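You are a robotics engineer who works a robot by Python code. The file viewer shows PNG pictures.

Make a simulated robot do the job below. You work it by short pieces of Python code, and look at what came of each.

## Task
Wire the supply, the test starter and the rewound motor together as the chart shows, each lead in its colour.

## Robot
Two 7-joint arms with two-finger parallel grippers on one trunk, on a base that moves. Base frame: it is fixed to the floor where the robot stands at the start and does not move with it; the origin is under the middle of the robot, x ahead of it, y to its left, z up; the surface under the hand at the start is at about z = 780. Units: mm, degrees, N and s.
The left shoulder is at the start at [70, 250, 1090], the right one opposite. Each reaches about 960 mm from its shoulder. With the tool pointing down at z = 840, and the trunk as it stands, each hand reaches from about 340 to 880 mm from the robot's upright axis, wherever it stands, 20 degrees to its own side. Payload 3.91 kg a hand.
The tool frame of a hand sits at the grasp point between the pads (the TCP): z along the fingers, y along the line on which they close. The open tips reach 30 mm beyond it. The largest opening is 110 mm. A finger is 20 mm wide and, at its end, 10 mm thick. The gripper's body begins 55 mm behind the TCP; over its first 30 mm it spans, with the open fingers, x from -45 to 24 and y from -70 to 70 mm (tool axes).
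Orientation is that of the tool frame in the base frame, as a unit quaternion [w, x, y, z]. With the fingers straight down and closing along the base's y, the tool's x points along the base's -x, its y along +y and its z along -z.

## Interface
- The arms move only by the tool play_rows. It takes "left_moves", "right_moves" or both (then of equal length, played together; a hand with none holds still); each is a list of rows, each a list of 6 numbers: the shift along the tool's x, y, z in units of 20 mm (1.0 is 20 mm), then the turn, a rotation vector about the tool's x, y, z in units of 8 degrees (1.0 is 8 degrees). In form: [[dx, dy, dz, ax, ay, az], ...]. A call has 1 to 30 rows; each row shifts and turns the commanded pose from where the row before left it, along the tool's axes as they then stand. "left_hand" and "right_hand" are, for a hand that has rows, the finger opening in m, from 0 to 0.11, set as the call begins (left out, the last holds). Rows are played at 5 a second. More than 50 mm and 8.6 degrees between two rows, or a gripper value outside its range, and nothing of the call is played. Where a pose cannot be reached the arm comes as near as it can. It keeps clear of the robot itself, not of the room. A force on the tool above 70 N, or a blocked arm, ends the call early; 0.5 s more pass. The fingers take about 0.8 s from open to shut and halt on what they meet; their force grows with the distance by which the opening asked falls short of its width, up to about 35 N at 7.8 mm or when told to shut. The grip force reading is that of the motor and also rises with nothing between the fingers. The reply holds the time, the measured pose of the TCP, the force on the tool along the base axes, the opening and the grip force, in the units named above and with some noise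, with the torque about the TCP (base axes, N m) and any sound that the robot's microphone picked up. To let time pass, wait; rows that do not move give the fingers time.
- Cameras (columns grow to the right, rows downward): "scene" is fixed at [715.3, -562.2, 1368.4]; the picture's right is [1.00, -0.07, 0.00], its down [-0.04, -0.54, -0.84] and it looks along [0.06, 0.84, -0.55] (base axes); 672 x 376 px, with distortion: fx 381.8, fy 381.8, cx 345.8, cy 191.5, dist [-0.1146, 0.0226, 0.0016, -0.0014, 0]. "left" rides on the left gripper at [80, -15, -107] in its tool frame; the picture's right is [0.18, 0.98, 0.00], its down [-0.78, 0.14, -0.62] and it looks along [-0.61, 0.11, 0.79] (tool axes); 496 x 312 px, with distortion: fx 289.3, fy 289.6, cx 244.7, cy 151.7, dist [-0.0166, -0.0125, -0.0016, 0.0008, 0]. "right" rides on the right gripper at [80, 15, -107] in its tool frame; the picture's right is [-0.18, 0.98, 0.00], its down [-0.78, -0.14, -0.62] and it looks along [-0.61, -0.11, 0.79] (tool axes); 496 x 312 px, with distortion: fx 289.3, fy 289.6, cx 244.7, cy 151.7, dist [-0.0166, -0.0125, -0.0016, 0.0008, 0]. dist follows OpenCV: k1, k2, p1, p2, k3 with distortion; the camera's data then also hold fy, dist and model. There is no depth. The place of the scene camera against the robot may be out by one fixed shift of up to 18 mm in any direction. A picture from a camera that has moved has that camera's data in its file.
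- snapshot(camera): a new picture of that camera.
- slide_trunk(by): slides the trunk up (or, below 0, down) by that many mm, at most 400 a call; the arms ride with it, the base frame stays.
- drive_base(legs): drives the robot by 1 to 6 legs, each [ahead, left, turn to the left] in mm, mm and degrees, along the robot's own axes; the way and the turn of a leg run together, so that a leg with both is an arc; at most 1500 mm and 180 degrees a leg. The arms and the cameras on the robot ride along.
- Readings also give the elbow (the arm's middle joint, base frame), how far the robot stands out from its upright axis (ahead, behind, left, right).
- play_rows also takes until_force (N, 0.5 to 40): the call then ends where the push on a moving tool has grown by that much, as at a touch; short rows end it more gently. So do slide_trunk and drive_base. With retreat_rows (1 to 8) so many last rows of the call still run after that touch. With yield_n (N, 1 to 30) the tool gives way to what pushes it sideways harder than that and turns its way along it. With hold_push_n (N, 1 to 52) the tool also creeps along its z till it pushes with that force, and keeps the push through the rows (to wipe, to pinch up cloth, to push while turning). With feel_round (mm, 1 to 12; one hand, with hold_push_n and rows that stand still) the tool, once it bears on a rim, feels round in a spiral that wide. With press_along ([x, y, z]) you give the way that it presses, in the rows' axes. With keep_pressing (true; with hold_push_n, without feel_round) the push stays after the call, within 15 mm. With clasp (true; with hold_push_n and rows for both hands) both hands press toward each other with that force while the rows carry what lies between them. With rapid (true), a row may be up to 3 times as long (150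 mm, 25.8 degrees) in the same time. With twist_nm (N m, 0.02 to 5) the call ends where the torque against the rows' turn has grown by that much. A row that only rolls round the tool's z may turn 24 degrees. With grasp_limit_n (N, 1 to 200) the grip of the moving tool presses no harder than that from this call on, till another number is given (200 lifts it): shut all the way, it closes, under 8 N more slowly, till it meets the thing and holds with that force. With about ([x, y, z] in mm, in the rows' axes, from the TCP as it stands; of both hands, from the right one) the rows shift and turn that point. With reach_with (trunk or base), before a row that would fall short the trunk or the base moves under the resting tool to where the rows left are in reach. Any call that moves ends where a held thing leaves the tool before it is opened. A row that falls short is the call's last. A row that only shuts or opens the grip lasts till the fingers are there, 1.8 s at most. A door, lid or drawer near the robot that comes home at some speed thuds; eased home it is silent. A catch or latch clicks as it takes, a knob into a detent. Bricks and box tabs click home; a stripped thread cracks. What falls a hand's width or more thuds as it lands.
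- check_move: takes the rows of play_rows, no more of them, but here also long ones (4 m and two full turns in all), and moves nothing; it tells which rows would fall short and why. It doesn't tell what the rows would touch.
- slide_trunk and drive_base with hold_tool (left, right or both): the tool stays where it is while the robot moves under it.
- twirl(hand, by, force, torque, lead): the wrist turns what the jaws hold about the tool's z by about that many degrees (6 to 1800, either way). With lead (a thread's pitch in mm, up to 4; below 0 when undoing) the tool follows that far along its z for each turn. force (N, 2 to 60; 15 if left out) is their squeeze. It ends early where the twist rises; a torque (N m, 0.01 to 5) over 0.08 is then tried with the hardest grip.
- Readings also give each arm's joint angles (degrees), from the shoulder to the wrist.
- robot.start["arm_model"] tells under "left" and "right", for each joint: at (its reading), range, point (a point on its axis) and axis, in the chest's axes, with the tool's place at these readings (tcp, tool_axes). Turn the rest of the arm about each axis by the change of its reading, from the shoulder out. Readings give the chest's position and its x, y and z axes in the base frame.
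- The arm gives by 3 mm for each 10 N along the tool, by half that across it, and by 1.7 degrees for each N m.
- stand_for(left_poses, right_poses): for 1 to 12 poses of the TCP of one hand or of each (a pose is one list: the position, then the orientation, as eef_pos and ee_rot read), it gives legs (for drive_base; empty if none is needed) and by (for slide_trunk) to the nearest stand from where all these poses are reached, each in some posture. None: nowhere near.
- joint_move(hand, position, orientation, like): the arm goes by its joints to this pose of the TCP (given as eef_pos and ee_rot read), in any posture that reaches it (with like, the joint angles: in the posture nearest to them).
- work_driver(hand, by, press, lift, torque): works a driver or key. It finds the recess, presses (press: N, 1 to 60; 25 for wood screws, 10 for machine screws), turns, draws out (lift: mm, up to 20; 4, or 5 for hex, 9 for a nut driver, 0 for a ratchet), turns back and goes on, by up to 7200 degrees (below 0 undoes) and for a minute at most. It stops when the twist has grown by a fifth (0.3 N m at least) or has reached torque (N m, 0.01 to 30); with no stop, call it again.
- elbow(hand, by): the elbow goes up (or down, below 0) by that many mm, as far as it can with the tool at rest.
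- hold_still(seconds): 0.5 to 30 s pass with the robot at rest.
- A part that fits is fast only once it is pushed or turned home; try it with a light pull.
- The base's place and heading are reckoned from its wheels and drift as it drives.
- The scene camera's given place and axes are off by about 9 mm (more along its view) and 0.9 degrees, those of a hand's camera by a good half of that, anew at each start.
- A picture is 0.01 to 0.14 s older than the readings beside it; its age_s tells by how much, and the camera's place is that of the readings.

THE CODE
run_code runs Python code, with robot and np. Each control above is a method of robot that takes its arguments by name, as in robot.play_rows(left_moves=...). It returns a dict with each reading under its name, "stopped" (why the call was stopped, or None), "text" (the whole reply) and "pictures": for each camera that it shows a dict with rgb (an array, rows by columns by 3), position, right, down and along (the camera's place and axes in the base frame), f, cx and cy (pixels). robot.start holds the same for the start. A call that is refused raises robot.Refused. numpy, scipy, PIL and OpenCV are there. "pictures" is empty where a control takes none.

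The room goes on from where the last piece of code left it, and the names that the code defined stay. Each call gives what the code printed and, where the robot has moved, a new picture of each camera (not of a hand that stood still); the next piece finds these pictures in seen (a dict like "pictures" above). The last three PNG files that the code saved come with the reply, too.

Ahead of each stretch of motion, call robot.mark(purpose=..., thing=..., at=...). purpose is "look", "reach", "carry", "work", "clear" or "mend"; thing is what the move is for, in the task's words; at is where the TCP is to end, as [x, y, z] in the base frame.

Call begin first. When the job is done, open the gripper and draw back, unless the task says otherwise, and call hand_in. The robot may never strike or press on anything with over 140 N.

Request:
begin()

```text
The code runs in /workdir/runs/start0.
time_s: 0.0
left_eef_pos: [546.1, 429.9, 1078.6]
left_ee_rot: [-0.001, 0.0, 1.0, 0.0]
left_ft_force: [0.0, 0.0, 0.3]
left_ft_torque: [0.01, -0.03, 0.0]
left_opening: 109.9
left_grasp_force: 0.0
left_joint angles: [93.3, 64.8, -67.3, 98.4, 95.5, -115.0, 35.1]
left_elbow: [256.4, 603.1, 1104.8]
right_eef_pos: [604.3, -34.9, 1155.4]
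right_ee_rot: [-0.002, 0.0, 1.0, -0.001]
right_ft_force: [0.2, -0.1, -0.5]
right_ft_torque: [-0.01, 0.01, -0.01]
right_opening: 109.9
right_grasp_force: 0.0
right_joint angles: [103.0, 15.0, -70.0, 77.8, 98.1, -115.1, 66.8]
right_elbow: [453.2, -337.4, 1186.4]
trunk travel left (down, up): [-525.0, 415.0]
robot x, y, heading: [-1.0, -0.8, 0.3]
stands out: [656.0, 290.0, 684.0, 416.0]
chest position: [4.1, 0.7, 1091.8]
chest axes: [[1.0, 0.0, -0.0037], [0.0, 1.0, -0.0011], [0.0037, 0.0011, 1.0]]
at 0 s; pictures: scene, right, left
```

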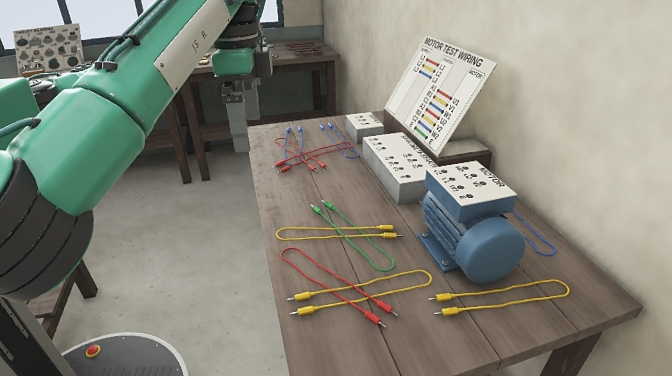

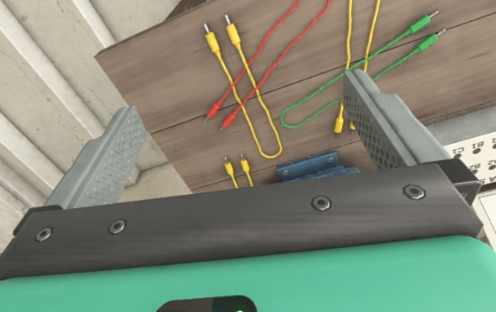

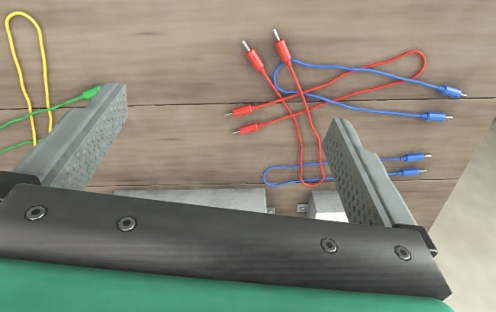

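```python
import numpy as np, cv2, json
from PIL import Image
print(robot.start.keys())
for k,v in robot.start['pictures'].items():
    print(k,{a:(b if a!='rgb' else b.shape) for a,b in v.items()})
print(robot.start['arm_model'])
print(robot.start['text'])
im=robot.start['pictures']['scene']['rgb']
def zoom(im,x0,y0,x1,y1,s,name):
    c=im[y0:y1,x0:x1]
    c=cv2.resize(c,None,fx=s,fy=s,interpolation=cv2.INTER_CUBIC)
    Image.fromarray(c).save(name)
zoom(im,370,25,510,165,7,'a.png')
zoom(im,330,100,550,290,5,'b.png')
zoom(im,240,100,660,376,3,'c.png')
```

```text
dict_keys(['stopped', 'text', 'time_s', 'left_eef_pos', 'left_ee_rot', 'left_ft_force', 'left_ft_torque', 'left_opening', 'left_grasp_force', 'left_joint angles', 'left_elbow', 'right_eef_pos', 'right_ee_rot', 'right_ft_force', 'right_ft_torque', 'right_opening', 'right_grasp_force', 'right_joint angles', 'right_elbow', 'trunk travel left (down, up)', 'robot x, y, heading', 'stands out', 'chest position', 'chest axes', 'pictures', 'arm_model'])
scene {'position': array([ 715.3, -562.2, 1368.4]), 'right': array([ 0.9973, -0.0735,  0.    ]), 'down': array([-0.0401, -0.5435, -0.8385]), 'along': array([ 0.0616,  0.8362, -0.545 ]), 'f': 381.8, 'cx': 345.8, 'cy': 191.5, 'fy': 381.8, 'dist': array([-0.1146,  0.0226,  0.0016, -0.0014,  0.    ]), 'model': 'radial', 'age_s': 0.09, 'rgb': (376, 672, 3)}
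right {'position': array([ 525.2,  -20.3, 1262.8]), 'right': array([ 0.177 ,  0.9842, -0.0011]), 'down': array([ 0.7753, -0.1389,  0.6161]), 'along': array([ 0.6062, -0.11  , -0.7876]), 'f': 289.3, 'cx': 244.7, 'cy': 151.7, 'fy': 289.6, 'dist': array([-0.0166, -0.0125, -0.0016,  0.0008,  0.    ]), 'model': 'radial', 'age_s': 0.027, 'rgb': (312, 496, 3)}
left {'position': array([ 464.6,  414.8, 1187.2]), 'right': array([-1.789e-01,  9.839e-01, -2.000e-04]), 'down': array([0.7768, 0.1414, 0.6137]), 'along': array([ 0.6038,  0.1096, -0.7896]), 'f': 289.3, 'cx': 244.7, 'cy': 151.7, 'fy': 289.6, 'dist': array([-0.0166, -0.0125, -0.0016,  0.0008,  0.    ]), 'model': 'radial', 'age_s': 0.028, 'rgb': (312, 496, 3)}
{'left': {'at': [93.32, 64.82, -67.3, 98.43, 95.47, -115.05, 35.1], 'range': [[-66.0, 170.0], [-23.0, 147.0], [-147.0, 147.0], [2.0, 144.0], [-164.0, 164.0], [-115.0, 115.0], [-172.0, 172.0]], 'point': [[66.0, 173.2, -2.3], [66.0, 248.8, -2.2], [116.9, 357.4, 1.0], [252.0, 603.0, 17.4], [350.2, 558.0, 69.8], [536.1, 426.8, 177.3], [536.4, 426.9, 122.3]], 'axis': [[0.0, -1.0, -0.0011], [-0.0615, -0.0011, 0.9981], [-0.4246, -0.905, -0.0271], [0.4053, -0.1632, -0.8995], [-0.7386, 0.5213, -0.4274], [-0.5749, -0.8182, -0.0046], [-0.0063, -0.0012, 1.0]], 'slides': [False, False, False, False, False, False, False], 'tcp': [537.3, 427.0, -12.7], 'tool_axes': [[-1.0, -0.0001, -0.0063], [-0.0001, 1.0, 0.0012], [0.0063, 0.0012, -1.0]]}, 'right': {'at': [103.03, 14.97, -69.98, 77.75, 98.13, -115.12, 66.82], 'range': [[-66.0, 170.0], [-23.0, 147.0], [-147.0, 147.0], [2.0, 144.0], [-164.0, 164.0], [-115.0, 115.0], [-172.0, 172.0]], 'point': [[66.0, -175.6, -2.7], [66.0, -251.2, -2.7], [178.8, -282.2, 23.8], [445.3, -336.4, 93.4], [504.9, -246.8, 146.7], [593.9, -37.5, 254.4], [594.3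, -37.5, 199.4]], 'axis': [[0.0, -1.0, -0.0011], [0.229, 0.001, -0.9734], [0.9404, -0.2585, 0.2209], [-0.3012, -0.3317, 0.894], [0.3537, 0.8318, 0.4278], [0.9192, -0.3937, 0.0054], [0.0063, 0.0011, -1.0]], 'slides': [False, False, False, False, False, False, False], 'tcp': [595.1, -37.3, 64.4], 'tool_axes': [[-1.0, 0.0, -0.0063], [0.0, 1.0, 0.0011], [0.0063, 0.0011, -1.0]]}}
time_s: 0.0
left_eef_pos: [546.1, 429.9, 1078.6]
left_ee_rot: [-0.001, 0.0, 1.0, 0.0]
left_ft_force: [0.0, 0.0, 0.3]
left_ft_torque: [0.01, -0.03, 0.0]
left_opening: 109.9
left_grasp_force: 0.0
left_joint angles: [93.3, 64.8, -67.3, 98.4, 95.5, -115.0, 35.1]
left_elbow: [256.4, 603.1, 1104.8]
right_eef_pos: [604.3, -34.9, 1155.4]
right_ee_rot: [-0.002, 0.0, 1.0, -0.001]
right_ft_force: [0.2, -0.1, -0.5]
right_ft_torque: [-0.01, 0.01, -0.01]
right_opening: 109.9
right_grasp_force: 0.0
right_joint angles: [103.0, 15.0, -70.0, 77.8, 98.1, -115.1, 66.8]
right_elbow: [453.2, -337.4, 1186.4]
trunk travel left (down, up): [-525.0, 415.0]
robot x, y, heading: [-1.0, -0.8, 0.3]
stands out: [656.0, 290.0, 684.0, 416.0]
chest position: [4.1, 0.7, 1091.8]
chest axes: [[1.0, 0.0, -0.0037], [0.0, 1.0, -0.0011], [0.0037, 0.0011, 1.0]]
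at 0 s; pictures: a.png, b.png, c.png
```

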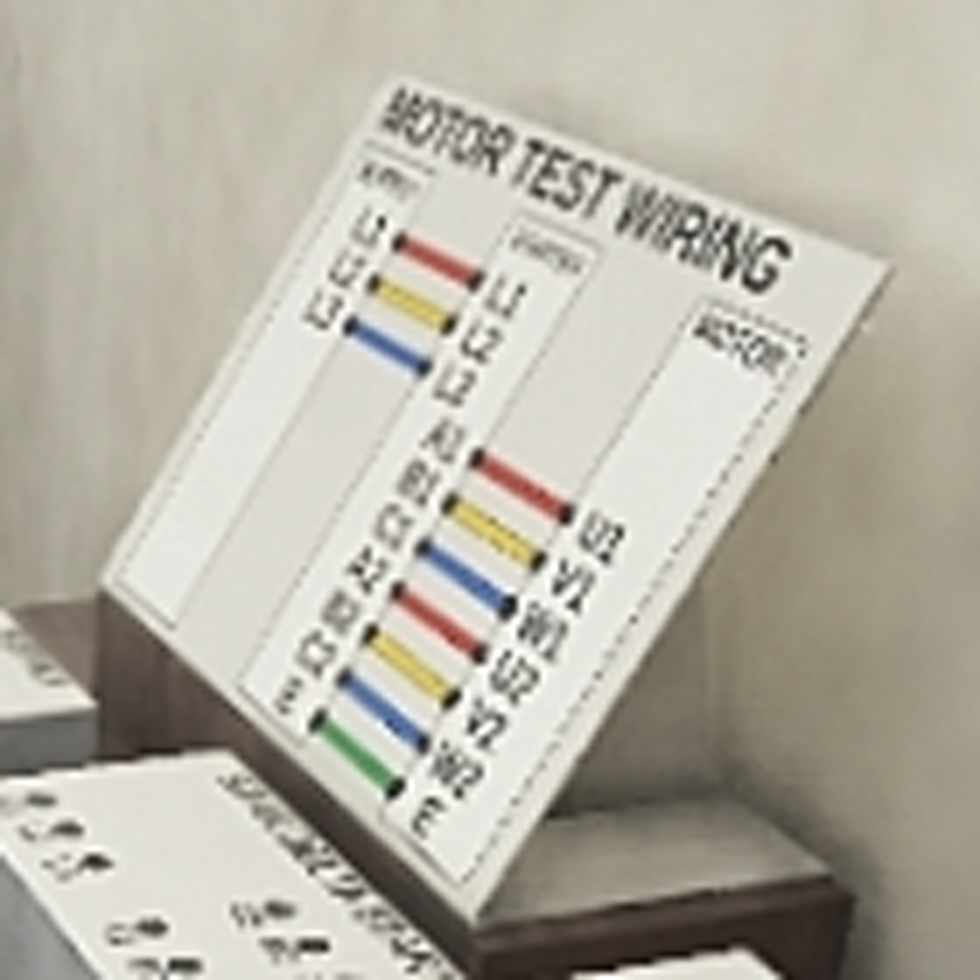

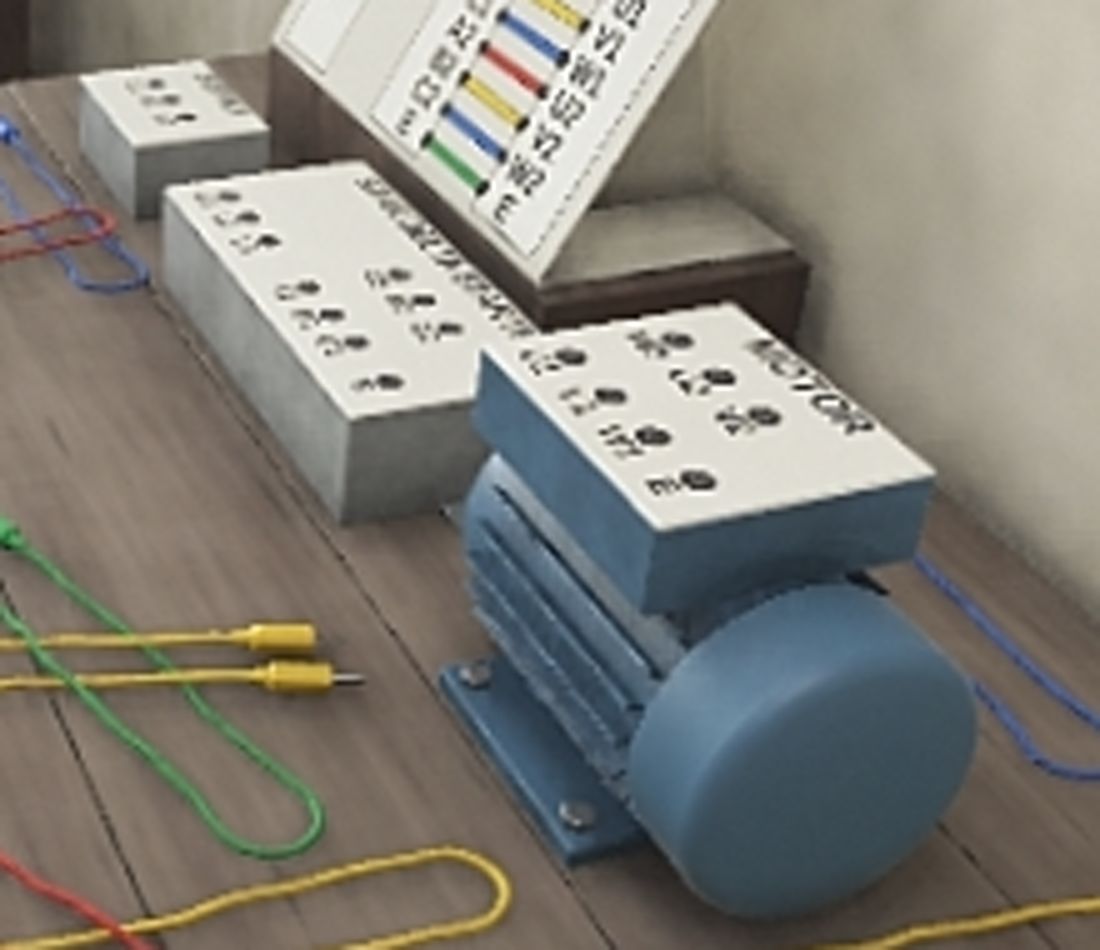

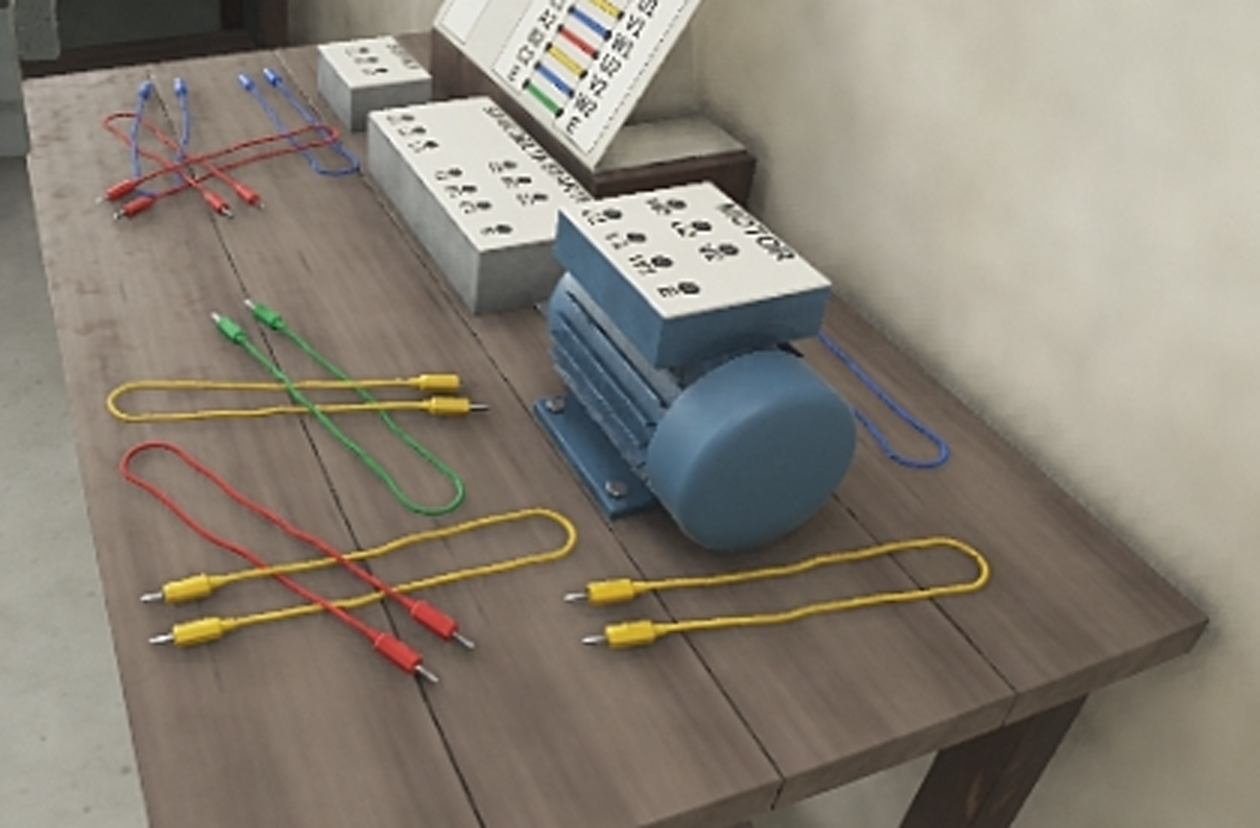

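```python
def avg(cam,n=8):
    ims=[];p=None
    for i in range(n):
        r=robot.snapshot(camera=cam); p=r['pictures'][cam]; ims.append(p['rgb'].astype(np.float32))
    p=dict(p); p['rgb']=np.clip(np.mean(ims,0),0,255).astype(np.uint8); return p
S0=avg('scene'); L0=avg('left',4); R0=avg('right',4)
def zoom(im,x0,y0,x1,y1,s,name):
    c=im[y0:y1,x0:x1]
    c=cv2.resize(c,None,fx=s,fy=s,interpolation=cv2.INTER_LANCZOS4)
    Image.fromarray(c).save(name)
zoom(S0['rgb'],0,0,672,376,2,'a.png')
zoom(L0['rgb'],0,0,496,240,3,'b.png')
zoom(R0['rgb'],0,0,496,240,3,'c.png')
```

```text
at 0 s; pictures: a.png, b.png, c.png
```

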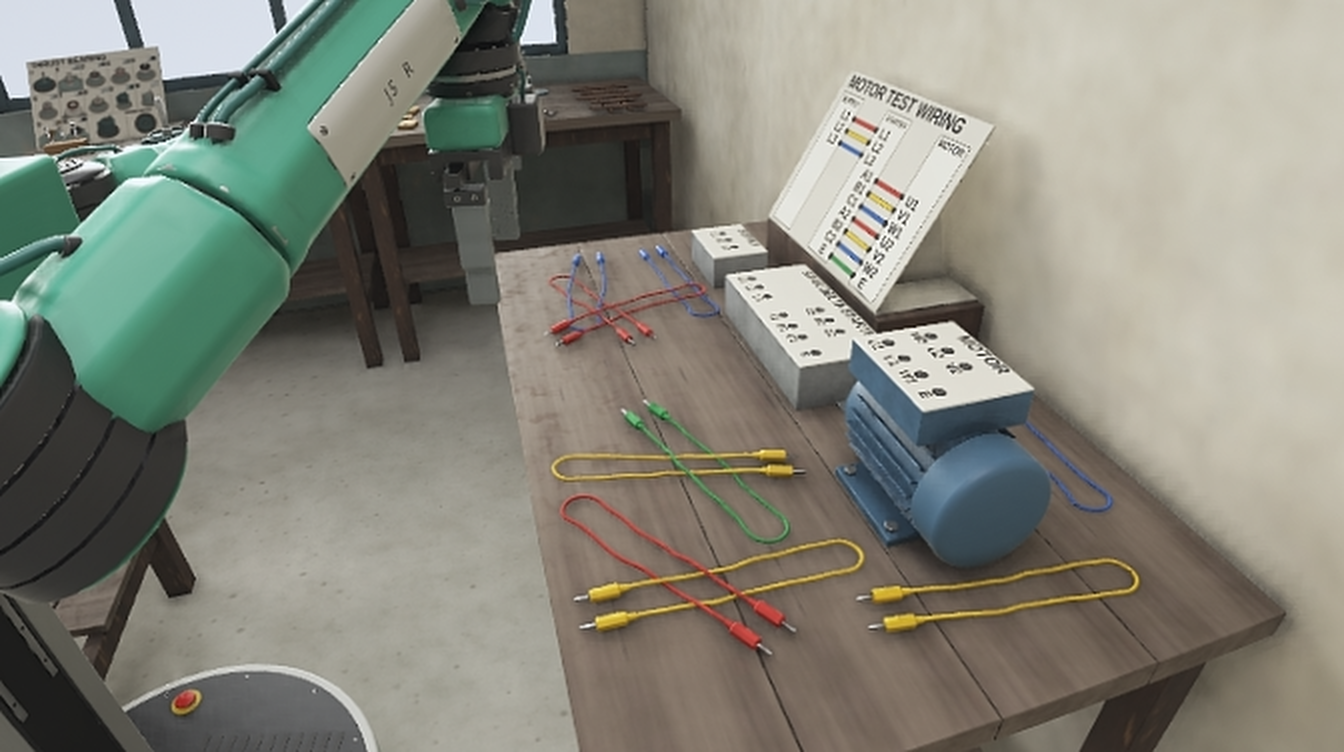

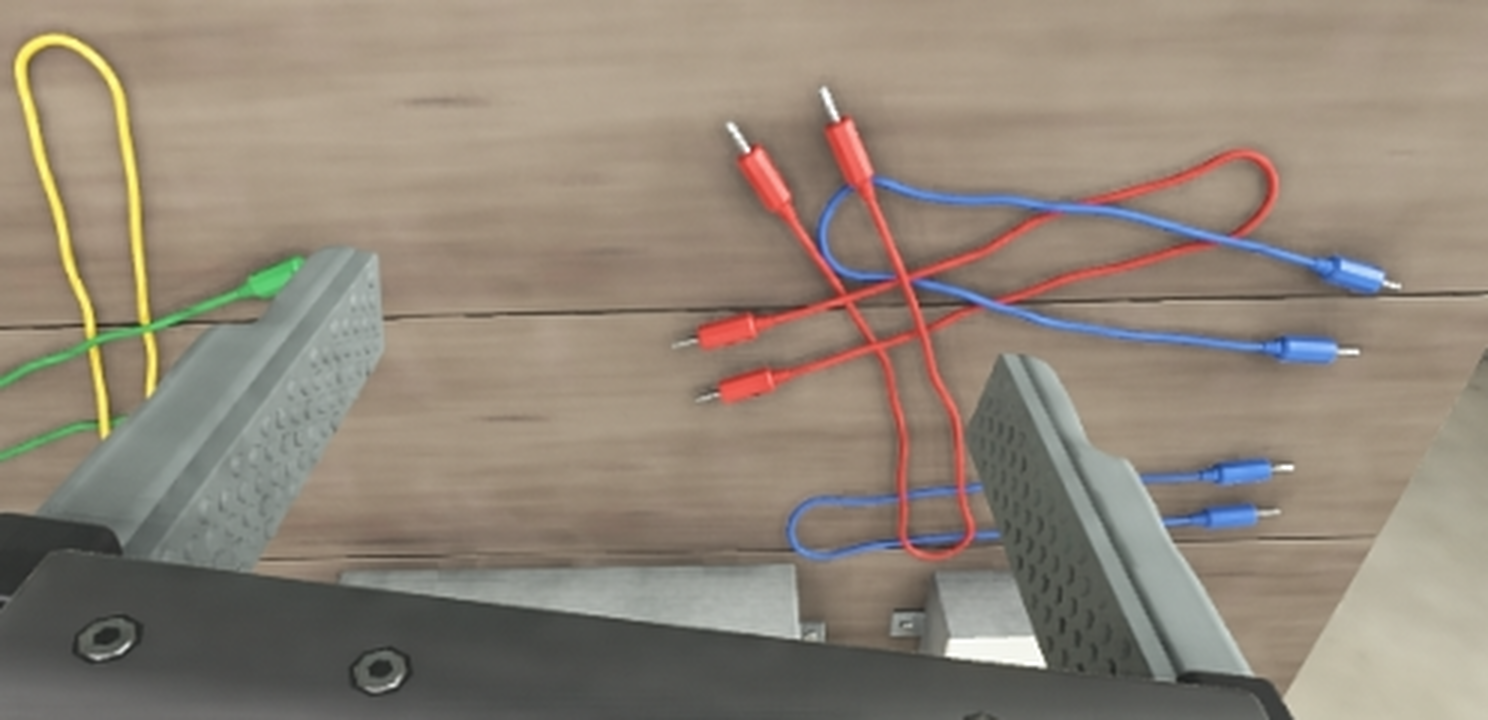

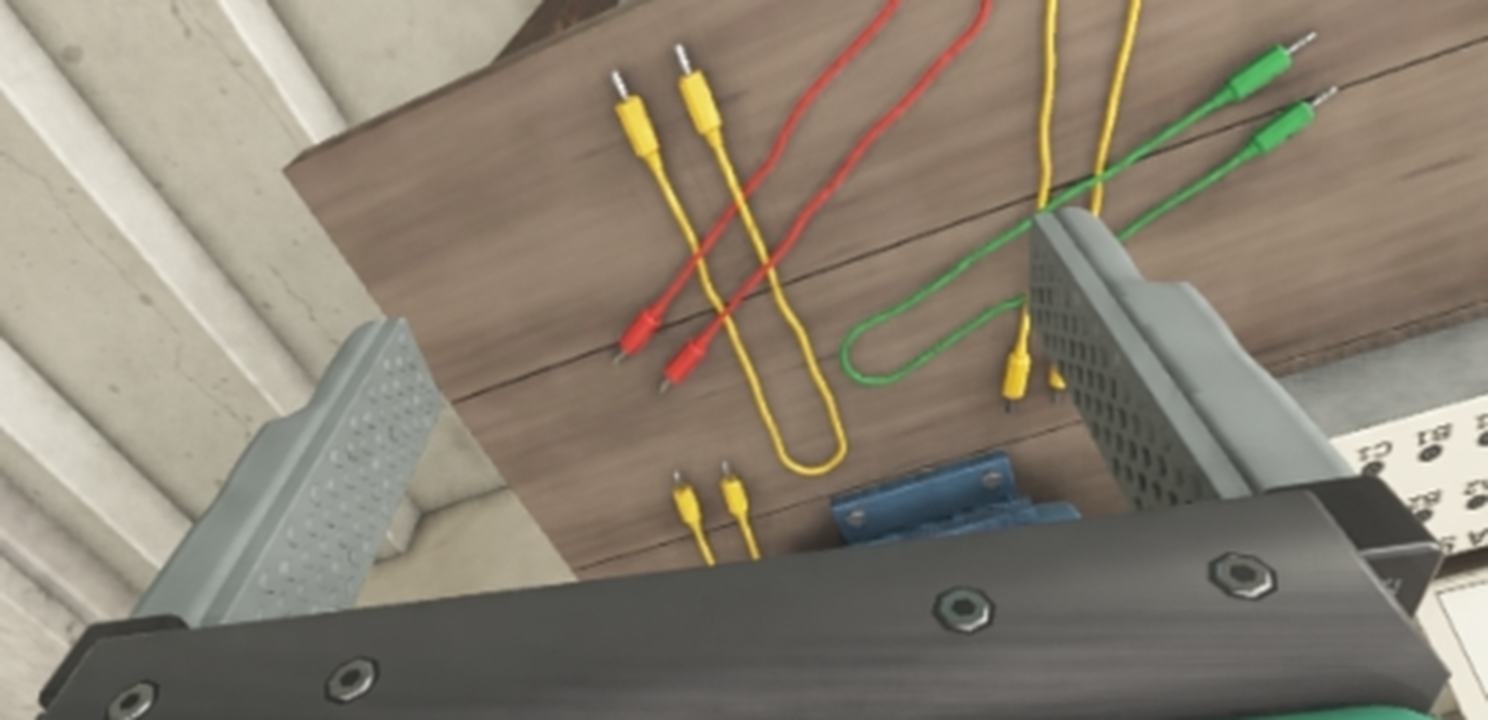

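```python
from scipy.spatial.transform import Rotation as Rot
from scipy.optimize import least_squares
np.set_printoptions(precision=1,suppress=True,linewidth=150)
def Kof(p): return np.array([[p['f'],0,p['cx']],[0,p['fy'],p['cy']],[0,0,1.]])
def Rof(p): return np.array([p['right'],p['down'],p['along']]).T
def ray(p,u,v):
    n=cv2.undistortPointsIter(np.array([[[u,v]]],float),Kof(p),np.array(p['dist'],float),None,None,(3,100,1e-9))[0,0]
    d=Rof(p)@np.array([n[0],n[1],1.]); return np.array(p['position'],float),d/np.linalg.norm(d)
def onz(p,u,v,z):
    o,d=ray(p,u,v); return o+d*(z-o[2])/d[2]
def proj(p,X):
    X=np.atleast_2d(np.array(X,float)); c=(X-p['position'])@Rof(p)
    uv,_=cv2.projectPoints(c.reshape(-1,1,3),np.zeros(3),np.zeros(3),Kof(p),np.array(p['dist'],float))
    return uv.reshape(-1,2)
def tri(obs):
    A=np.zeros((3,3));b=np.zeros(3);rs=[]
    for p,u,v in obs:
        o,d=ray(p,u,v);M=np.eye(3)-np.outer(d,d);A+=M;b+=M@o;rs.append((o,M))
    X=np.linalg.solve(A,b); return X,[np.linalg.norm(M@(X-o)) for o,M in rs]
def zc(x,y,x0,y0,s): return ((x+.5)/s-.5+x0,(y+.5)/s-.5+y0)
sc=lambda x,y: zc(x,y,240,100,3)
h3=lambda x,y: zc(x,y,0,0,3)
pairs={'Y2a':(sc(188,588),R0,h3(700,102)),'Y2b':(sc(197,632),R0,h3(636,126)),
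'R3a':(sc(435,619),R0,h3(683,363)),'R3b':(sc(398,653),R0,h3(640,334)),
'Y3a':(sc(610,591),R0,h3(735,495)),'Y3b':(sc(630,634),R0,h3(686,503)),
'Ga':(sc(230,329),R0,h3(1261,72)),'Gb':(sc(266,315),R0,h3(1285,127)),
'Y1a':(sc(449,405),R0,h3(1016,376)),
'R1a':(sc(120,190),L0,h3(848,150)),'R1b':(sc(134,206),L0,h3(764,176)),
'R2a':(sc(217,202),L0,h3(726,332)),'R2b':(sc(247,194),L0,h3(747,386)),
'B1a':(sc(145,89),L0,h3(1358,276)),'B1b':(sc(180,87),L0,h3(1308,349)),
'B2a':(sc(246,81),L0,h3(1243,472)),'B2b':(sc(272,76),L0,h3(1232,516))}
for k,(a,P,b) in pairs.items():
    X,e=tri([(S0,*a),(P,*b)]); print(k,X,np.round(e,1),onz(S0,*a,787),onz(P,*b,787))
sb=lambda x,y: zc(x,y,330,100,5)
for k,xy in {'st_bl':(342,523),'st_far_b':(165,283),'sup_b':(136,216),'foot1':(442,690),'foot2':(570,862)}.items(): print(k,onz(S0,*sb(*xy),780))
for k,xy in {'tbl_c':(1207,620),'tbl_fl':(24,82),'tbl_front':(148,826),'blue loop':(925,465),'blue':(822,335)}.items(): print(k,onz(S0,*sc(*xy),780))
for z in (830,840,850,860,870): print(z,[onz(S0,*sb(*xy),z) for xy in [(352,419),(165,187),(358,162),(135,146),(80,75),(268,128)]])
for z in (920,940,960,980): print(z,[onz(S0,*sb(*xy),z) for xy in [(660,530),(483,350),(727,304),(935,470)]])
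```

```text
Y2a [660.1 -58.8 801.1] [9.5 9.5] [667.4 -41.2 787. ] [654.6 -63.  787. ]
Y2b [666.1 -94.4 800.6] [9.5 9.5] [673.8 -78.3 787. ] [660.7 -99.4 787. ]
R3a [ 812.9 -100.5  803.5] [10.9 10.9] [826.1 -79.1 787. ] [ 810.9 -106.3  787. ]
R3b [ 787.7 -122.4  802.1] [9.9 9.9] [ 798.9 -104.   787. ] [ 785.3 -128.3  787. ]
Y3a [928.4 -88.1 801.6] [11.6 11.6] [945.5 -66.1 787. ] [926.4 -93.1 787. ]
Y3b [ 930.4 -123.7  801.8] [12.3 12.3] [ 948.4 -102.4  787. ] [ 927.7 -129.6  787. ]
Ga [692.8 225.6 799.7] [7.2 7.2] [698.1 250.4 787. ] [690.2 227.9 787. ]
Gb [724.  243.7 799.4] [7.2 7.2] [730.1 269.3 787. ] [721.9 246.  787. ]
Y1a [858.3 105.  802.9] [9.3 9.3] [870.8 133.8 787. ] [858.7 104.5 787. ]
R1a [585.1 488.1 798.3] [2. 2.] [584.2 510.8 787. ] [586.6 489.5 787. ]
R1b [602.5 453.2 798.6] [1.2 1.2] [601.1 475.  787. ] [605.4 454.  787. ]
R2a [685.4 450.5 800.2] [2.3 2.3] [686.6 476.8 787. ] [690.3 450.9 787. ]
R2b [716.3 467.3 798.9] [2.1 2.1] [718.  491.6 787. ] [721.5 468.1 787. ]
B1a [597.7 753.7 795.5] [0.1 0.1] [596.  773.5 787. ] [600.5 761.  787. ]
B1b [640.6 752.2 796.8] [0.7 0.7] [639.7 776.  787. ] [644.3 760.2 787. ]
B2a [722.2 761.4 797.9] [0.7 0.7] [722.8 788.1 787. ] [728.6 770.5 787. ]
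B2b [754.8 773.1 798.3] [1. 1.] [756.3 801.5 787. ] [762.1 782.5 787. ]
st_bl [917.6 267.6 780. ]
st_far_b [852.9 549.9 780. ]
sup_b [843.7 652.3 780. ]
foot1 [939.6 125.8 780. ]
foot2 [968.9   7.7 780. ]
tbl_c [1356.1 -132.6  780. ]
tbl_fl [436.2 826.7 780. ]
tbl_front [ 647.6 -206.8  780. ]
blue loop [1231.    38.3  780. ]
blue [1223.4  210.9  780. ]
830 [array([924.1, 293. , 830. ]), array([856.5, 591.9, 830. ]), array([993.4, 623.7, 830. ]), array([843.1, 660.5, 830. ]), array([814.7, 795.9, 830. ]), array([940.7, 685.9, 830. ])]
840 [array([920.3, 277.1, 840. ]), array([853.8, 570.5, 840. ]), array([988.2, 601.7, 840. ]), array([840.8, 637.8, 840. ]), array([812.8, 770.7, 840. ]), array([936.6, 662.7, 840. ])]
850 [array([916.4, 261.2, 850. ]), array([851.2, 549. , 850. ]), array([983.1, 579.7, 850. ]), array([838.4, 615.1, 850. ]), array([811. , 745.5, 850. ]), array([932.4, 639.5, 850. ])]
860 [array([912.5, 245.4, 860. ]), array([848.6, 527.6, 860. ]), array([977.9, 557.7, 860. ]), array([836. , 592.4, 860. ]), array([809.2, 720.2, 860. ]), array([928.2, 616.3, 860. ])]
870 [array([908.6, 229.5, 870. ]), array([846. , 506.2, 870. ]), array([972.7, 535.6, 870. ]), array([833.6, 569.7, 870. ]), array([807.3, 695. , 870. ]), array([924. , 593.2, 870. ])]
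920 [array([1000.3,   55.2,  920. ]), array([963.9, 207.2, 920. ]), array([1099.9,  245.1,  920. ]), array([1138.9,   90.4,  920. ])]
940 [array([987.6,  27.7, 940. ]), array([952.8, 172.9, 940. ]), array([1082.7,  209. ,  940. ]), array([1120. ,   61.3,  940. ])]
960 [array([974.9,   0.2, 960. ]), array([941.8, 138.6, 960. ]), array([1065.6,  173. ,  960. ]), array([1101.1,   32.1,  960. ])]
980 [array([962.2, -27.4, 980. ]), array([930.7, 104.3, 980. ]), array([1048.4,  137. ,  980. ]), array([1082.2,    3. ,  980. ])]
at 0 s; pictures: none, as the robot has not moved
```

```python
AM=robot.start['arm_model']
def _rot(ax,th):
    x,y,z=ax;c=np.cos(th);s=np.sin(th);C=1-c
    return np.array([[c+x*x*C,x*y*C-z*s,x*z*C+y*s],[y*x*C+z*s,c+y*y*C,y*z*C-x*s],[z*x*C-y*s,z*y*C+x*s,c+z*z*C]])
KM={}
for h in('left','right'):
    m=AM[h];ax=np.array(m['axis']);ax/=np.linalg.norm(ax,axis=1)[:,None]
    KM[h]=dict(q0=np.array(m['at']),ax=ax,pt=np.array(m['point']),tcp=np.array(m['tcp']),R=Rot.from_matrix(np.array(m['tool_axes']).T).as_matrix(),lo=np.array(m['range'])[:,0],hi=np.array(m['range'])[:,1])
def fk(h,q,full=False):
    k=KM[h];R=np.eye(3);t=np.zeros(3);P=[];A=[]
    for i in range(7):
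        P.append(R@k['pt'][i]+t);A.append(R@k['ax'][i])
        Ri=_rot(k['ax'][i],np.radians(q[i]-k['q0'][i]));ti=k['pt'][i]-Ri@k['pt'][i]
        t=R@ti+t;R=R@Ri
    if full: return R@k['tcp']+t,R@k['R'],np.array(P),np.array(A)
    return R@k['tcp']+t,R@k['R']
def ik(h,p,R,q,it=80,center=0.0,marg=2):
    k=KM[h];q=np.array(q,float);mid=(k['lo']+k['hi'])/2;rng=(k['hi']-k['lo'])/2
    for n in range(it):
        x,Rc,P,A=fk(h,q,True)
        e=np.r_[p-x,200*Rot.from_matrix(R@Rc.T).as_rotvec()]
        J=np.vstack([np.cross(A,x-P).T,200*A.T])
        Jp=J.T@np.linalg.inv(J@J.T+100*np.eye(6));dq=np.degrees(Jp@e)
        if center and n<it-8:
            u=(q-mid)/rng; dq+=(np.eye(7)-Jp@J)@(-center*u**5*10)
        m=np.abs(dq).max()
        if m>12:dq*=12/m
        q=np.clip(q+dq,k['lo']+marg,k['hi']-marg)
        if np.linalg.norm(e)<0.3 and not center:break
    x,Rc=fk(h,q);e=np.r_[p-x,200*Rot.from_matrix(R@Rc.T).as_rotvec()]
    return q,np.linalg.norm(e)
for h in KM:
    x,R,P,A=fk(h,KM[h]['q0'],True);print(h,np.linalg.norm(P[3]-P[1]),np.linalg.norm(P[5]-P[3]),np.linalg.norm(x-P[5]))
    print(fk(h,[0,0,0,2,0,0,0],True)[2])
# plank lines
for nm,P,a,b in [('L seam1',L0,h3(5,328),h3(1480,294)),('L seam2',L0,h3(270,558),h3(1370,537)),('L box',L0,h3(345,573),h3(795,566)),('R seam',R0,h3(455,402),h3(1480,38)),('R edge',R0,h3(287,172),h3(640,2)),('R end',R0,h3(287,172),h3(578,578)),('L end',L0,h3(1484,352),h3(1290,690))]:
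    A=onz(P,*a,780);B=onz(P,*b,780);d=B-A;print(nm,A,B,np.degrees(np.arctan2(-d[0],d[1])))
zoom(S0['rgb'],180,0,300,160,6,'a.png')
zoom(S0['rgb'],0,220,300,376,4,'b.png')
```

```text
left 400.5468761580846 370.57692858568515 190.0038946969246
[[  66.   173.2   -2.3]
 [  66.   248.8   -2.2]
 [  66.4  249.  -122.2]
 [  87.4  249.4 -402.2]
 [  72.   249.5 -521.3]
 [  81.6  249.8 -772.7]
 [  83.7  249.9 -827.7]]
right 400.453168298117 370.5997436588428 190.0038946969246
[[  66.  -175.6   -2.7]
 [  66.1 -251.2   -2.8]
 [  66.5 -251.1 -122.7]
 [  87.5 -250.7 -402.7]
 [  72.1 -250.5 -521.8]
 [  81.9 -250.2 -773.2]
 [  83.9 -250.2 -828.2]]
L seam1 [761.1  64.8 780. ] [599.7 838.9 780. ] 11.77633010171571
L seam2 [915.  184.6 780. ] [768.2 888.8 780. ] 11.77059363590606
L box [920.1 232.6 780. ] [859.2 526.6 780. ] 11.714311168306143
R seam [ 818.  -265.8  780. ] [693.2 344.7 780. ] 11.553886501829776
R edge [ 651.5 -301.7  780. ] [603.5 -83.6 780. ] 12.429436465776273
R end [ 651.5 -301.7  780. ] [ 995.9 -232.5  780. ] -78.64424788575816
L end [630.8 866.  780. ] [922.9 927.8 780. ] -78.04935275281935
at 0 s; pictures: a.png, b.png
```

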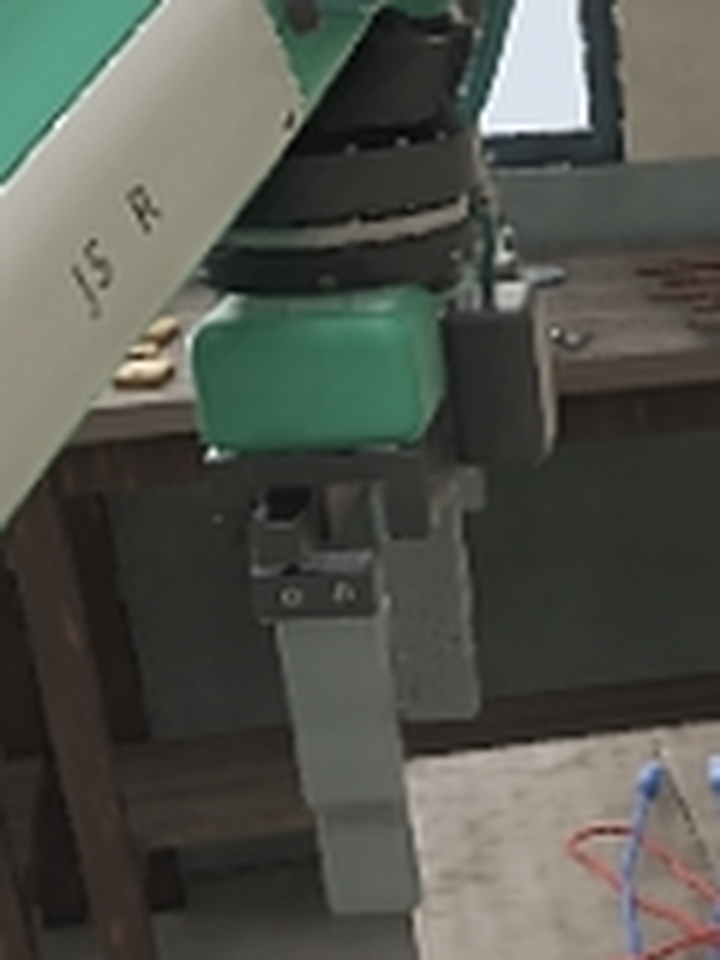

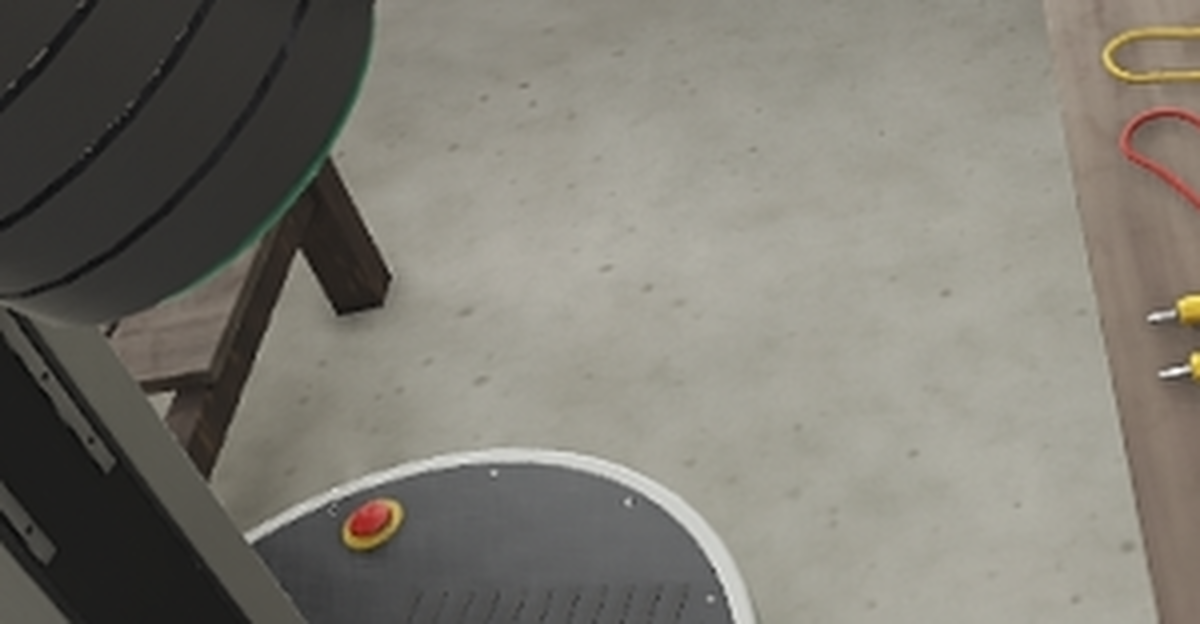

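```python
PSI=np.radians(11.7)
Rz=lambda a:_rot([0,0,1],a)
TB=Rz(PSI)  # table->base
toT=lambda X:np.array(X,float)@TB
toB=lambda X:np.array(X,float)@TB.T
Z=np.array([0,0,1.])
def hv(deg): return np.array([np.cos(np.radians(deg)),np.sin(np.radians(deg)),0])
def Rpick(hd,th):
    h=hv(hd);s,c=np.sin(np.radians(th)),np.cos(np.radians(th));z=s*h-c*Z;x=c*h+s*Z
    return np.array([x,np.cross(z,x),z]).T
def Rins(hd,th):
    h=hv(hd);s,c=np.sin(np.radians(th)),np.cos(np.radians(th));z=c*h-s*Z;x=-c*Z-s*h
    return np.array([x,np.cross(z,x),z]).T
plugs={'R1a':(L0,(860,185),(824,88)),'R1b':(L0,(785,205),(729,123)),'R2a':(L0,(755,326),(673,346)),'R2b':(L0,(775,378),(697,400)),
'B1a':(L0,(1330,268),(1400,287)),'B1b':(L0,(1280,348),(1360,352)),'B2a':(L0,(1215,474),(1294,467)),'B2b':(L0,(1207,518),(1280,513)),
'Y2a':(R0,(710,130),(680,46)),'Y2b':(R0,(647,152),(615,72)),'R3a':(R0,(698,345),(662,392)),'R3b':(R0,(655,316),(616,360)),
'Y3a':(R0,(741,513),(725,464)),'Y3b':(R0,(691,520),(677,472)),'Ga':(R0,(1233,90),(1315,36)),'Gb':(R0,(1258,144),(1336,90)),'Y1a':(R0,(1020,352),(1008,413))}
PL={}
for k,(P,a,b) in plugs.items():
    A=toT(onz(P,*h3(*a),787));B=toT(onz(P,*h3(*b),787));d=B-A;PL[k]=(A+d/np.linalg.norm(d)*12,np.degrees(np.arctan2(d[1],d[0])));print(k,PL[k],np.linalg.norm(d).round(1))
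PL['B3']=(np.array([1230,30,787.]),90)
sock={'supL1':(340,0),}
for k,xy,z in [('sL1',(155,83),850),('sL2',(170,99),850),('sL3',(186,117),850),('L1',(230,195),850),('L2',(248,217),850),('L3',(268,240),850),('A1',(308,287),850),('B1',(332,314),850),('C1',(358,343),850),('E',(391,381),850),('A2',(399,274),850),('B2',(424,300),850),('C2',(451,329),850),('U1',(571,357),955),('V1',(611,396),955),('W1',(653,436),955),('mE',(698,481),955),('W2',(677,341),955),('U2',(719,377),955),('V2',(764,416),955)]:
    sock[k]=toT(onz(S0,*sb(*xy),z));print(k,sock[k])
```

```text
R1a (array([679.2, 362.3, 787. ]), np.float64(-157.11739186025417)) 47.8
R1b (array([689.1, 325.2, 787. ]), np.float64(-146.59684700616216)) 46.6
R2a (array([767.1, 305.2, 787. ]), np.float64(-75.89902181347999)) 45.1
R2b (array([800.2, 315.9, 787. ]), np.float64(-72.7908204288826)) 45.3
B1a (array([740.9, 618.7, 787. ]), np.float64(74.65484891272683)) 42.6
B1b (array([785. , 610.1, 787. ]), np.float64(85.61266545894917)) 45.2
B2a (array([869.7, 602.2, 787. ]), np.float64(95.07073857845678)) 46.2
B2b (array([905.4, 608.4, 787. ]), np.float64(93.62935833228195)) 44.8
Y2a (array([ 631.6, -194.6,  787. ]), np.float64(177.18055529209641)) 44.6
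Y2b (array([ 629.7, -231.2,  787. ]), np.float64(176.86638440069996)) 43.8
R3a (array([ 770.5, -264.3,  787. ]), np.float64(-56.537539432802404)) 43.4
R3b (array([ 740.6, -281.3,  787. ]), np.float64(-62.07665318917798)) 41.6
Y3a (array([ 894.2, -279.8,  787. ]), np.float64(172.04460395934714)) 47.3
Y3b (array([ 887. , -315.9,  787. ]), np.float64(168.58701001487478)) 46.4
Ga (array([722.7,  80.4, 787. ]), np.float64(107.07321658521937)) 43.1
Gb (array([757. ,  91.6, 787. ]), np.float64(110.46126997958775)) 43.0
Y1a (array([856.2, -70.1, 787. ]), np.float64(-20.05316122024897)) 47.4
sL1 [993.1 535.9 850. ]
sL2 [994.1 504.3 850. ]
sL3 [994.6 470.4 850. ]
L1 [981.  342.4 850. ]
L2 [980.9 309.2 850. ]
L3 [981.6 275.7 850. ]
A1 [982.4 212.1 850. ]
B1 [983.4 177.9 850. ]
C1 [984.6 143.  850. ]
E [985.5 100.1 850. ]
A2 [1040.5  213.1  850. ]
B2 [1041.1  179.3  850. ]
C2 [1041.4  143.7  850. ]
U1 [989.6 -63.5 955. ]
V1 [990.2 -97.9 955. ]
W1 [ 991.2 -131.1  955. ]
mE [ 991.5 -165.7  955. ]
W2 [1043.   -63.4  955. ]
U2 [1044.2  -96.4  955. ]
V2 [1045.3 -130.   955. ]
at 0 s; pictures: none, as the robot has not moved
```

```python
import time
def feas(h,stand,zc_,G,R,seeds=None):
    p=G-R@np.array([-5.8,0,25.8])-np.array([stand[0],stand[1],zc_])
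    best=None
    for s in seeds or [[30,30,-30,70,0,0,0],[40,50,-50,80,60,-60,90],[40,50,-50,80,60,-60,-90],[20,20,0,70,0,-60,0]]:
        q,e=ik(h,p,R,s,it=50,center=1)
        k=KM[h];m=np.min(np.minimum(q-k['lo'],k['hi']-q))
        if best is None or (e<2,m)>(best[1]<2,best[2]):best=(q,e,m)
    return best
t=time.time()
for stand,zc_ in [((280,110),1250)]:
    for k,(G,hd) in PL.items():
        h='left' if G[1]>150 else 'right'
        q,e,m=feas(h,stand,zc_,G,Rpick(hd,45));print(k,h,q.round(0),round(e,1))
    for k in ['sL1','L1','L3','A2','A1','E','U1','V2']:
        for h in ['left','right']:
            if (h=='right' and k=='sL1') or (h=='left' and k=='V2'):continue
            q,e,m=feas(h,stand,zc_,sock[k]+[0,0,20],Rins(0,45));print(k,h,q.round(0),round(e,1))
print(time.time()-t)
```

```text
R1a left [ 51.  50. -82.  92. 105. -90.  61.] 0.0
R1b left [ 46.  48. -75.  93. 104. -86.  70.] 0.0
R2a left [ 13.  49. -37. 105.  81. -54. 127.] 0.0
R2b left [ 15.  47. -36. 101.  81. -55. 127.] 0.0
B1a left [ 45.  65. -84. 109.  23. -92. -48.] 0.0
B1b left [ 57.  58. -93.  98.  35. -96. -41.] 0.0
B2a left [ 64.  46. -96.  78.  44. -95. -42.] 0.0
B2b left [ 64.  42. -94.  70.  43. -93. -47.] 0.0
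Y2a right [ 57.  53. -93.  99. 100. -94.  48.] 0.0
Y2b right [ 56.  57. -92.  98.  99. -95.  43.] 0.0
R3a right [ 47.  53. -88. 113.  15. -98. -54.] 0.0
R3b right [  45.   56.  -88.  116.   16. -100.  -49.] 0.0
Y3a right [  65.   16.  -75.    8.   79. -112.   -0.] 3.3
Y3b right [  67.   14.  -63.    4.   64. -111.   -6.] 40.9
Ga right [ 29.  33. -56. 100.  81. -67. 117.] 0.0
Gb right [ 35.  29. -58.  93.  85. -69. 111.] 0.0
Y1a right [ 51.  36. -91. 106.   8. -84. -77.] 0.0
B3 right [ 66.   6. -70.  16. -56.  62. -88.] 155.6
sL1 left [ 24.  45. -25.  91.  34. -54.  22.] 0.0
L1 left [ 25.  26. -30.  99.  11. -69.  33.] 0.0
L1 right [ 60. -19. -83.  49.  14. -70.  78.] 0.0
L3 left [ 49.  35. -69.  98.  17. -66.  65.] 0.0
L3 right [ 59.  -8. -81.  64.  13. -74.  77.] 0.0
A2 left [ 54.  24. -71.  83.  19. -65.  64.] 0.0
A2 right [ 60.  -3. -78.  61.  16. -68.  72.] 0.0
A1 left [ 51.  28. -72.  95.  15. -71.  68.] 0.0
A1 right [ 57.   1. -79.  74.  12. -76.  76.] 0.0
E left [ 54.  14. -76.  85.  13. -75.  73.] 0.0
E right [ 54.  16. -75.  87.  13. -74.  72.] 0.0
U1 left [ 71.  -7. -83.  69.  25. -81.  78.] 0.0
U1 right [ 61.  38. -71. 104.  28. -74.  64.] 0.0
V2 right [ 61.  41. -67.  94.  34. -65.  54.] 0.0
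5.595239639282227
at 0 s; pictures: none, as the robot has not moved
```

```python
pts=[(246,540),(330,496),(420,462),(510,447),(600,456),(680,492),(735,560),(752,620)]
for z in (200,250,300,350):
    P=np.array([onz(S0,*zc(x,y,0,220,4),z) for x,y in pts]);print(z,P[:,:2].round(0).tolist(),np.linalg.norm(P[:,:2],axis=1))
print([onz(S0,*zc(x,y,0,220,4),z) for x,y in [(310,620),(100,335)] for z in (300,500,700)])
zoom(S0['rgb'],440,280,672,376,5,'a.png')
zoom(S0['rgb'],60,20,360,200,4,'b.png')
zoom(R0['rgb'],60,0,260,80,6,'c.png')
```

```text
200 [[-240.0, 245.0], [-183.0, 291.0], [-112.0, 327.0], [-31.0, 342.0], [59.0, 330.0], [146.0, 288.0], [215.0, 217.0], [243.0, 160.0]] [343.2 343.4 345.5 343.4 335.  323.3 305.3 291.1]
250 [[-199.0, 211.0], [-144.0, 254.0], [-76.0, 289.0], [1.0, 303.0], [87.0, 292.0], [171.0, 252.0], [236.0, 184.0], [264.0, 129.0]] [290.  292.3 298.8 303.3 304.3 304.3 299.2 293.4]
300 [[-158.0, 176.0], [-106.0, 218.0], [-41.0, 251.0], [33.0, 265.0], [115.0, 253.0], [195.0, 216.0], [257.0, 151.0], [284.0, 98.0]] [236.9 242.1 254.2 266.7 278.4 290.6 298.2 300.2]
350 [[-118.0, 142.0], [-67.0, 181.0], [-6.0, 213.0], [65.0, 226.0], [143.0, 215.0], [219.0, 179.0], [279.0, 117.0], [304.0, 67.0]] [184.  193.4 212.9 235.1 258.6 283.2 302.5 311.3]
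[array([-68.2, 103.6, 300. ]), array([ 78.4, -21. , 500. ]), array([ 225.1, -145.6,  700. ]), array([-424.2,  399.1,  300. ]), array([-210.9,  219.2,  500. ]), array([  2.4,  39.2, 700. ])]
at 0 s; pictures: a.png, b.png, c.png
```

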